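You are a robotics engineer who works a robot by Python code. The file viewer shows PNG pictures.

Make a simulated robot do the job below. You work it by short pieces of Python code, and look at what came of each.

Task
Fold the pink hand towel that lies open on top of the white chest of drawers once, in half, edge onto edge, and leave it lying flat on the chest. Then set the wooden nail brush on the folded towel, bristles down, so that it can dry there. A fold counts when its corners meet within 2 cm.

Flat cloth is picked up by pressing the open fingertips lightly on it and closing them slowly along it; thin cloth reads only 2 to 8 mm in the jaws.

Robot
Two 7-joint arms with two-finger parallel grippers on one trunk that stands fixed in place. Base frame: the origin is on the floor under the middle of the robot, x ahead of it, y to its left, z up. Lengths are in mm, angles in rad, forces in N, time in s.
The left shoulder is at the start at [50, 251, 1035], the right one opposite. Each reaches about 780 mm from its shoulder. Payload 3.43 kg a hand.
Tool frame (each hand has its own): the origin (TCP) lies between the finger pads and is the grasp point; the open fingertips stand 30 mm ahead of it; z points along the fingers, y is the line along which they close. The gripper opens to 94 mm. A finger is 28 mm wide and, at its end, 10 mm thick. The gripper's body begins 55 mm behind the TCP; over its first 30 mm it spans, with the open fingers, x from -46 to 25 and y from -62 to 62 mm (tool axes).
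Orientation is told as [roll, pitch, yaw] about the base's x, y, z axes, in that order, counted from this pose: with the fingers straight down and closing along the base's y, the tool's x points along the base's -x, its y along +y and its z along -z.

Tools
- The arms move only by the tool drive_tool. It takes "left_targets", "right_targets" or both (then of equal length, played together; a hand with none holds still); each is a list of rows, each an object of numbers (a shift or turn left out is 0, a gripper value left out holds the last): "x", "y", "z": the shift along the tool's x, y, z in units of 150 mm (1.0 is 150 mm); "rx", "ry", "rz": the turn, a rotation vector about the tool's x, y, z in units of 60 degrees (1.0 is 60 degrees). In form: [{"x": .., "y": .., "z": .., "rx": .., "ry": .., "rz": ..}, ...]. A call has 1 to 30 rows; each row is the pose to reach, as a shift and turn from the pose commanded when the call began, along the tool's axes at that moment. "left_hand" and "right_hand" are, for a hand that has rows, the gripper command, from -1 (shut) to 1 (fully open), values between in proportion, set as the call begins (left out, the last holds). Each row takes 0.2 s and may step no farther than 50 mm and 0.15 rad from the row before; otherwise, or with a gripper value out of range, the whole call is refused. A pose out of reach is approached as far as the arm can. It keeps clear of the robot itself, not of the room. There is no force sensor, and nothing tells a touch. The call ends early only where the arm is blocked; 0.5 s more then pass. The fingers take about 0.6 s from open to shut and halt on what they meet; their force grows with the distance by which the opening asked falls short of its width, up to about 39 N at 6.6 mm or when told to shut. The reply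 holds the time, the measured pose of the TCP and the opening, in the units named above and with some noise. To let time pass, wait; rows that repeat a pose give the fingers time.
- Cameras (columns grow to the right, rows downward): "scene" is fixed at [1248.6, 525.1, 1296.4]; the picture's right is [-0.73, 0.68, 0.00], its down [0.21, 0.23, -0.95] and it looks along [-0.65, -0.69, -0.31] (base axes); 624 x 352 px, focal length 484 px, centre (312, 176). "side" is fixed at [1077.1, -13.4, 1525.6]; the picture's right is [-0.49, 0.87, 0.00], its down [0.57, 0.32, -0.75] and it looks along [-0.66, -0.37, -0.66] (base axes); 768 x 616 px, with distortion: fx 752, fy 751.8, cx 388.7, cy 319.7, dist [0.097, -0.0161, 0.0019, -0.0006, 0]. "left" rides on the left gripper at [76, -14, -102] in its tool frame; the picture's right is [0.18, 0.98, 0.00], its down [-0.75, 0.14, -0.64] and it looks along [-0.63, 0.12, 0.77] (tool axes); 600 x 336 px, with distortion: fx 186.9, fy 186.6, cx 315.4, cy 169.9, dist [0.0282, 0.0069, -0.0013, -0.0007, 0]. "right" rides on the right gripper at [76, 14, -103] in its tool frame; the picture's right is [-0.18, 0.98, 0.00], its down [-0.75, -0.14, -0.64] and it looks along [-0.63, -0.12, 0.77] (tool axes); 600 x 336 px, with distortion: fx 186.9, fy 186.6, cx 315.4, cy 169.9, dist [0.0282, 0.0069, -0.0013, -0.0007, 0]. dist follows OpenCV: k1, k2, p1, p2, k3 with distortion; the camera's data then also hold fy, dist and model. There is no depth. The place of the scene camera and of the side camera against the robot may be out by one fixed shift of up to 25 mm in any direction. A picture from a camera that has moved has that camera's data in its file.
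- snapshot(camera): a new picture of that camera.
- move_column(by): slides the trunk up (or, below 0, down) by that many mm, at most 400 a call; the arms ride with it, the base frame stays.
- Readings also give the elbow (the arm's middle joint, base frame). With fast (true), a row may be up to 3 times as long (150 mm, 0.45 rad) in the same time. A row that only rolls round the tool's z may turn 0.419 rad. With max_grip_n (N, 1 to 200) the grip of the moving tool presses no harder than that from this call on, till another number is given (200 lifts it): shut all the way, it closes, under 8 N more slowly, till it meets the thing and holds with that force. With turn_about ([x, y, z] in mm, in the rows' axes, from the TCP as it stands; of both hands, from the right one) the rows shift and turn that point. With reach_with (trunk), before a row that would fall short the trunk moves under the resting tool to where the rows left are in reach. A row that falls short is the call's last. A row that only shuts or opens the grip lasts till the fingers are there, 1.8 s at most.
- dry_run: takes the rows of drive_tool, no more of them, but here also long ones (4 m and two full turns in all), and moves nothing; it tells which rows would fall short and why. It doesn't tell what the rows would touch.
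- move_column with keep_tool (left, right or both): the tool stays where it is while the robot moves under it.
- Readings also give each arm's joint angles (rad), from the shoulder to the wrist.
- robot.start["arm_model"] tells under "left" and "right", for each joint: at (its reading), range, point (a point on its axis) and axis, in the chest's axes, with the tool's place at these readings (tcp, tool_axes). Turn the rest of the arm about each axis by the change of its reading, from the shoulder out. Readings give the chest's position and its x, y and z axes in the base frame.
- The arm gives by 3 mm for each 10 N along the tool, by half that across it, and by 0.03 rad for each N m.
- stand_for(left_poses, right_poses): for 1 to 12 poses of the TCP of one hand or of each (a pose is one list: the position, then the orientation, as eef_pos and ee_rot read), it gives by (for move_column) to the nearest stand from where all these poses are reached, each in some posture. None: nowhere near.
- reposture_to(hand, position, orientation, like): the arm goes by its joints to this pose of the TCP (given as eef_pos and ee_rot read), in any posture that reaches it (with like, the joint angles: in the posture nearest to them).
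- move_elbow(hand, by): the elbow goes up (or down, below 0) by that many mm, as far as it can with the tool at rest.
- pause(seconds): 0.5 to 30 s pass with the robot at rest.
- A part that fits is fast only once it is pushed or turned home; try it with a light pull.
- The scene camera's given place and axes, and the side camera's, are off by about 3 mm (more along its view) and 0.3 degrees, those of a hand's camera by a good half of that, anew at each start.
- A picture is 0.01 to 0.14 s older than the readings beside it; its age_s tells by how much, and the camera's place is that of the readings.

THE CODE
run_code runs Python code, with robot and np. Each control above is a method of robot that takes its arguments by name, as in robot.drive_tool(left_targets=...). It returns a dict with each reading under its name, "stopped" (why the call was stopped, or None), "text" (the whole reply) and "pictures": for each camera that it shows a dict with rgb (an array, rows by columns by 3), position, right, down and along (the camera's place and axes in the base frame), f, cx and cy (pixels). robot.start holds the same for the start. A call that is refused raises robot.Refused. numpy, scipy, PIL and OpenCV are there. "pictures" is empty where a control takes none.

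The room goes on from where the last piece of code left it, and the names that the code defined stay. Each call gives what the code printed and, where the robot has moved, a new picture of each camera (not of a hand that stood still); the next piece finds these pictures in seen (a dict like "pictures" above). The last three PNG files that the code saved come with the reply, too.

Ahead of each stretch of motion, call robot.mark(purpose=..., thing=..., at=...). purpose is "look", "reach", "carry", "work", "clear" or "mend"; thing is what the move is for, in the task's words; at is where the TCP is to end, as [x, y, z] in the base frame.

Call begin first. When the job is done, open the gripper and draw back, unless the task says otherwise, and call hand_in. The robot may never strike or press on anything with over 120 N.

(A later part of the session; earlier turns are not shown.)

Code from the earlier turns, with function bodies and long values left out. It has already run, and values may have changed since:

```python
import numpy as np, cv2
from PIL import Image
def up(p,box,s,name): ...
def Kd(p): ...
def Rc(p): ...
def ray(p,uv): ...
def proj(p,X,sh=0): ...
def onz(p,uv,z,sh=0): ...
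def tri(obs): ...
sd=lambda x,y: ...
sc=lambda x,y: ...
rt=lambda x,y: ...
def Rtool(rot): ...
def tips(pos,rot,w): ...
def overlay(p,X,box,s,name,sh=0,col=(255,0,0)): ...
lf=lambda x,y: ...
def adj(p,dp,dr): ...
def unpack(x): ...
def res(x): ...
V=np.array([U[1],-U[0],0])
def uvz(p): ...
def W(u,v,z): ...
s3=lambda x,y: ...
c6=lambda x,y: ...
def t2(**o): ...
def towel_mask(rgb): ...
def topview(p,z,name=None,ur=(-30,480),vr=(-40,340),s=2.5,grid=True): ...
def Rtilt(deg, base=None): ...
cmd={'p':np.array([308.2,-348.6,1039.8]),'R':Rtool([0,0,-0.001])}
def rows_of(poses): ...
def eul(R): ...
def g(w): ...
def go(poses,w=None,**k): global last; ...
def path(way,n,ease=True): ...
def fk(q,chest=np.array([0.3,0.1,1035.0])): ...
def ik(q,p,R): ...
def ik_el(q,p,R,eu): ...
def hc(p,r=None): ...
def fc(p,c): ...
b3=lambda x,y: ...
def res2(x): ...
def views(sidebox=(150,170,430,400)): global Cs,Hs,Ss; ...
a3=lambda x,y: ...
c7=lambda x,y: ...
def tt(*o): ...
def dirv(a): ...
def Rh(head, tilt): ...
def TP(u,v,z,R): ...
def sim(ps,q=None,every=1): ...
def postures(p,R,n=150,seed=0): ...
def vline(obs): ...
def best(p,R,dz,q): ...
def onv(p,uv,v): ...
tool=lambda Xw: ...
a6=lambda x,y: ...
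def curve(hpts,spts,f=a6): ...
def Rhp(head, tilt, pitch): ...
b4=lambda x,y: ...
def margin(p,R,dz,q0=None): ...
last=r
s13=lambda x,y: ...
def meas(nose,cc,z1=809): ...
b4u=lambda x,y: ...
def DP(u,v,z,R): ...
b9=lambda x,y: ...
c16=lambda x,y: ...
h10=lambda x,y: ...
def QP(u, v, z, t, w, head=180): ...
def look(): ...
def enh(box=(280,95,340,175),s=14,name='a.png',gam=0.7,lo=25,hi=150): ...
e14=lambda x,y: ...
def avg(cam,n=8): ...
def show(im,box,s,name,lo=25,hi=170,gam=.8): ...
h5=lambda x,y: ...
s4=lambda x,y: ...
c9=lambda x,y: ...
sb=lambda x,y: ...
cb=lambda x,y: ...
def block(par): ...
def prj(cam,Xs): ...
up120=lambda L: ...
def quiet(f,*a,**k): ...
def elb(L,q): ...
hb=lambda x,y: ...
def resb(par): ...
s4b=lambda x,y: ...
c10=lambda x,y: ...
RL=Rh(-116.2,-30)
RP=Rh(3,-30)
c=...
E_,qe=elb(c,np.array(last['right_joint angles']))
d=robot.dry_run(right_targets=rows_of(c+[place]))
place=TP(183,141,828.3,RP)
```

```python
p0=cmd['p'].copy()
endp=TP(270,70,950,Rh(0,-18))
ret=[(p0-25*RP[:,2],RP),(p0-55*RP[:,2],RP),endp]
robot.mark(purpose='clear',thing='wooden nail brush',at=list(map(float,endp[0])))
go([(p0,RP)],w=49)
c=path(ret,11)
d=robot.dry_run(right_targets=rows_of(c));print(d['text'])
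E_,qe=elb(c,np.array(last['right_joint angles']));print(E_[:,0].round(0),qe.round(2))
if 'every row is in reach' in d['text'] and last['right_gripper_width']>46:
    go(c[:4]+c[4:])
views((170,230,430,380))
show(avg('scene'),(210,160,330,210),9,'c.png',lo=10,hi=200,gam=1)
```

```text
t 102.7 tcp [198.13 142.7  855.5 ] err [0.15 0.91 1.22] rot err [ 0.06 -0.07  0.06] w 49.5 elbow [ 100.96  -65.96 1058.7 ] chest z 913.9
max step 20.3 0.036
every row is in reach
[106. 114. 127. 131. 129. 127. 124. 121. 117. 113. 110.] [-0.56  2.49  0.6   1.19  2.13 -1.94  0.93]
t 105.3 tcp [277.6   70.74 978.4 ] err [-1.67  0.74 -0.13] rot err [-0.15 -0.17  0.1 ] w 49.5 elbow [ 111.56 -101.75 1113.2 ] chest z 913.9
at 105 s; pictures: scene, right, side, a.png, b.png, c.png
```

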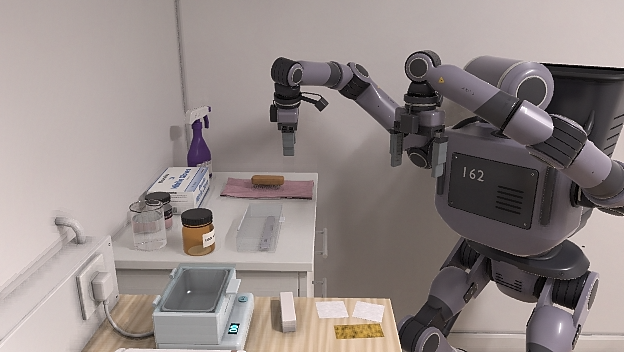

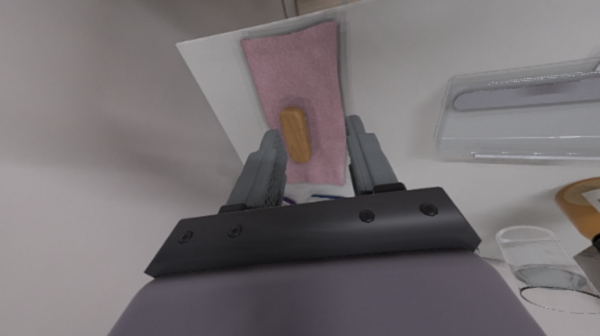

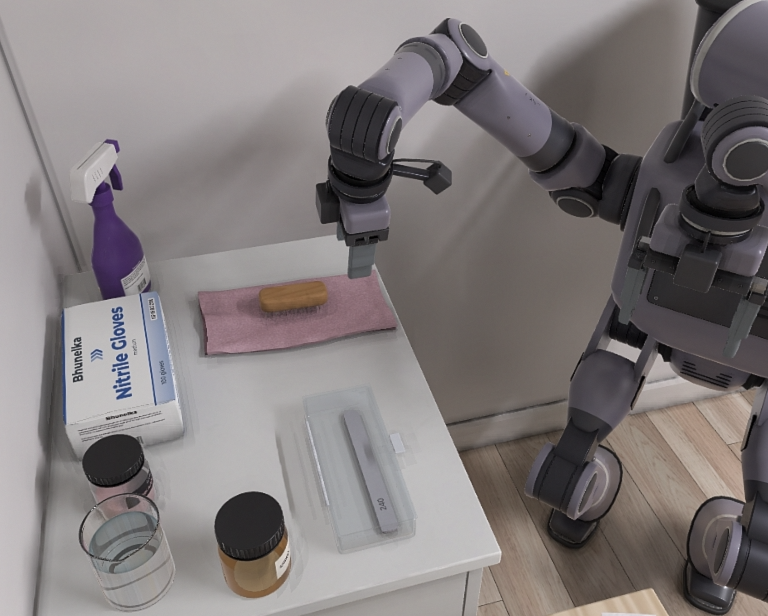

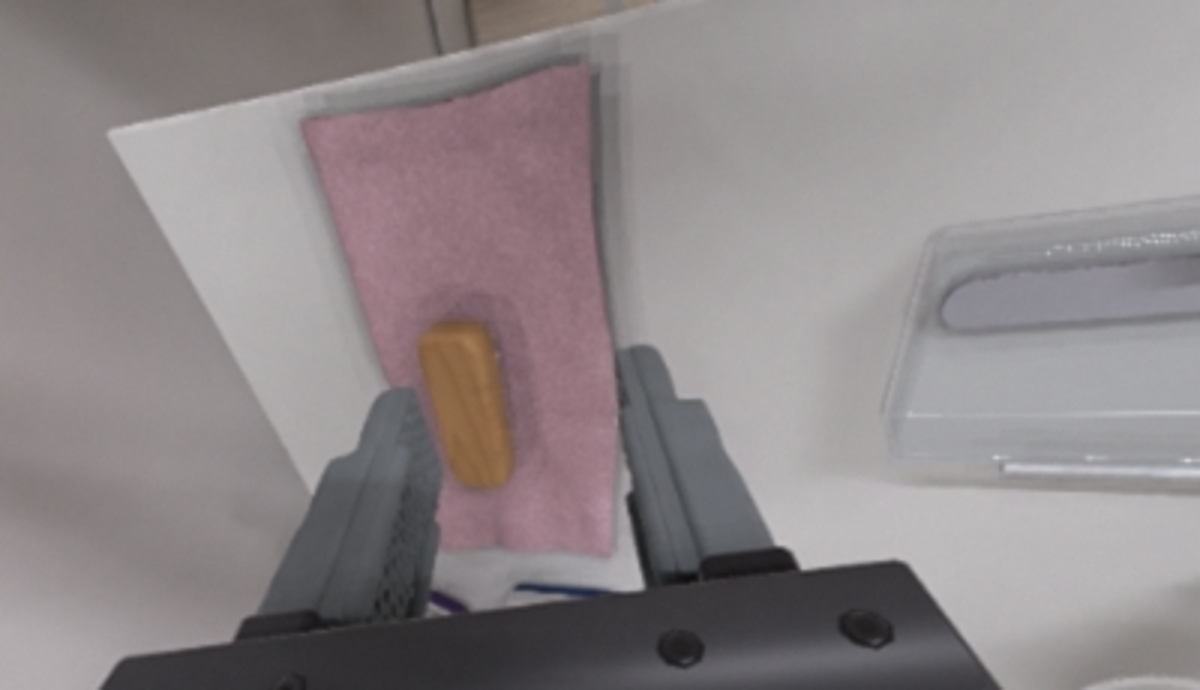

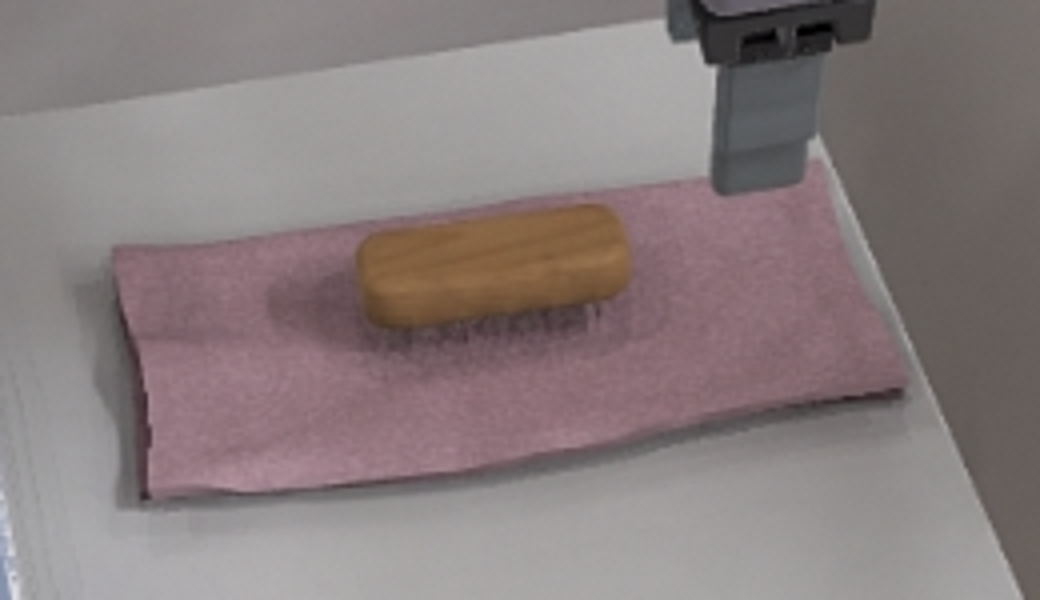

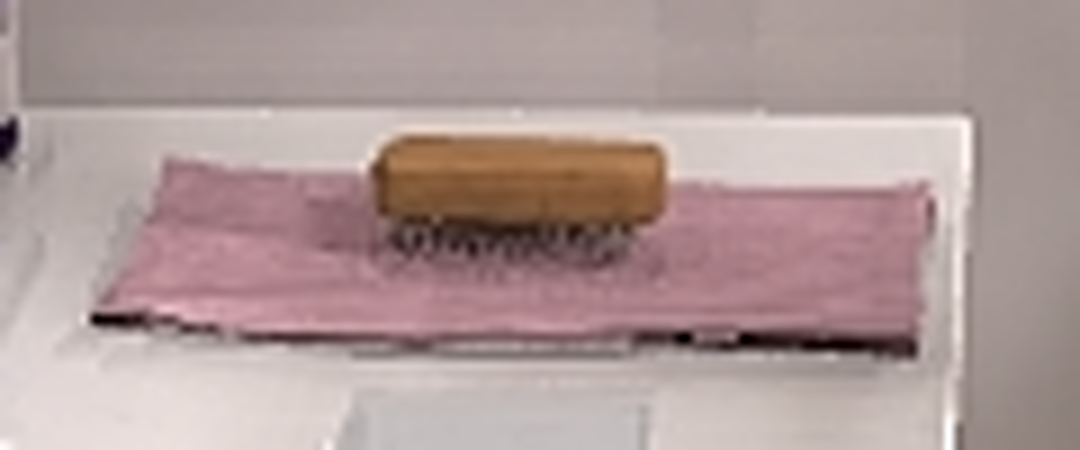

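```python
s_before=avg('side',4)
robot.pause(seconds=2)
sa=avg('side');ca=avg('scene');ha=avg('right')
print('change in towel area',np.abs(sa-s_before)[270:360,190:400].max().round(1))
def crop(im,box,s,lo=10,hi=200):
    im=np.clip((im[box[1]:box[3],box[0]:box[2]]-lo)/(hi-lo),0,1)*255
    return np.clip(cv2.resize(im.astype(np.float32),None,fx=s,fy=s,interpolation=cv2.INTER_CUBIC),0,255).astype(np.uint8)
row1=np.hstack([crop(sa,(195,340,225,365),16),crop(sa,(378,315,408,340),16)])
row2=np.hstack([crop(ca,(214,188,234,203),24),crop(ca,(298,190,318,205),24)])
row3=np.hstack([crop(ha,(328,172,358,197),16),crop(ha,(318,10,348,35),16)])
Image.fromarray(np.vstack([row1,row2,row3])).save('a.png')
s0=robot.start['pictures']['side']['rgb']
Image.fromarray(np.hstack([s0[120:616,30:520],sa.astype(np.uint8)[120:616,30:520]])).save('b.png')
Hs=hc(robot.snapshot(camera='right')['pictures']['right'])
topview(Hs,808,'c.png',ur=(60,320),vr=(-20,300),s=3)
```

```text
change in towel area 14.1
at 107 s; pictures: scene, side, a.png, b.png, c.png
```

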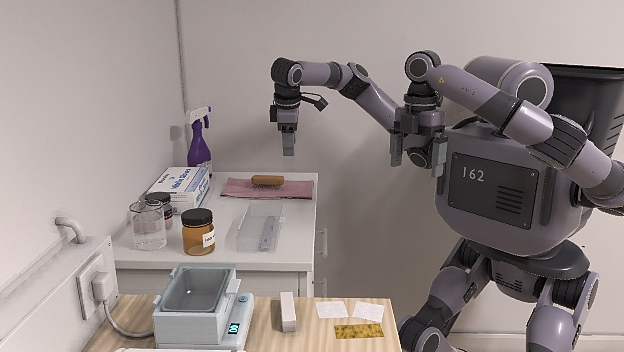

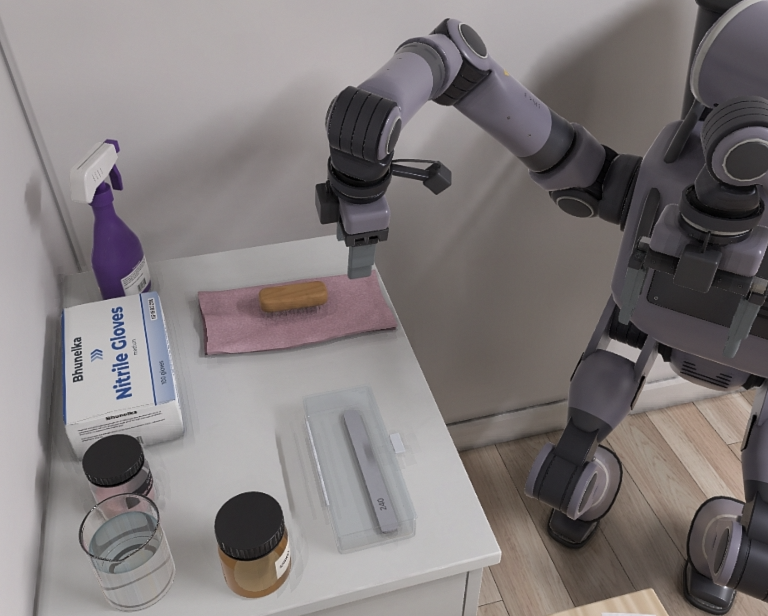

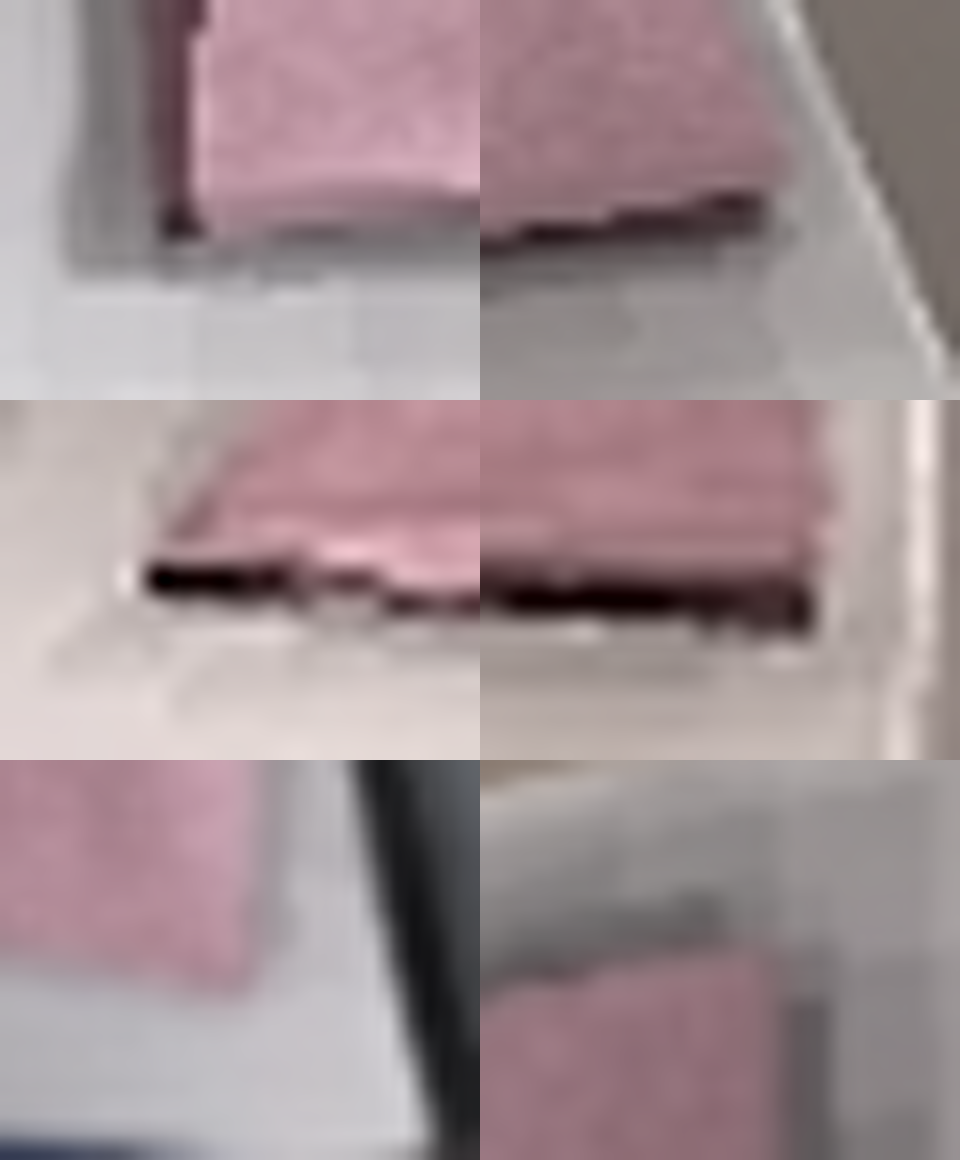

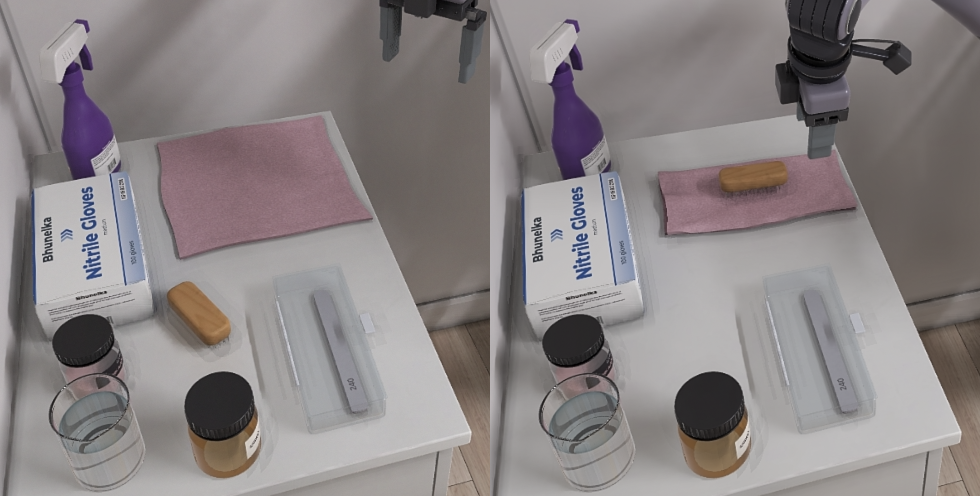

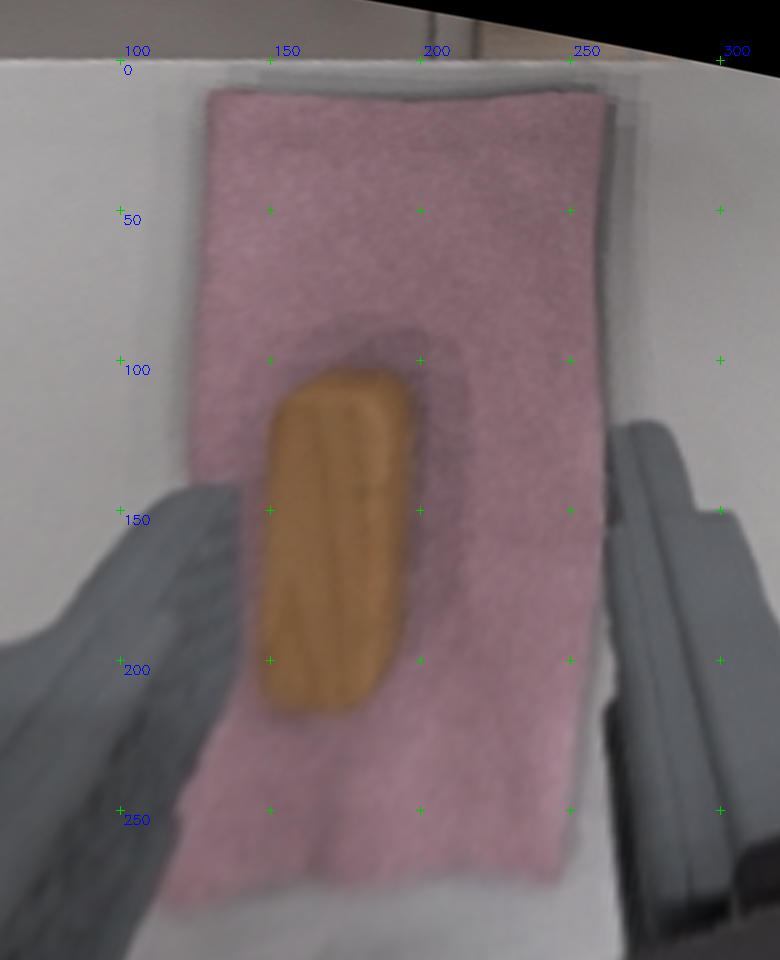

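Request:
hand_in()

```text
Handed in.
```

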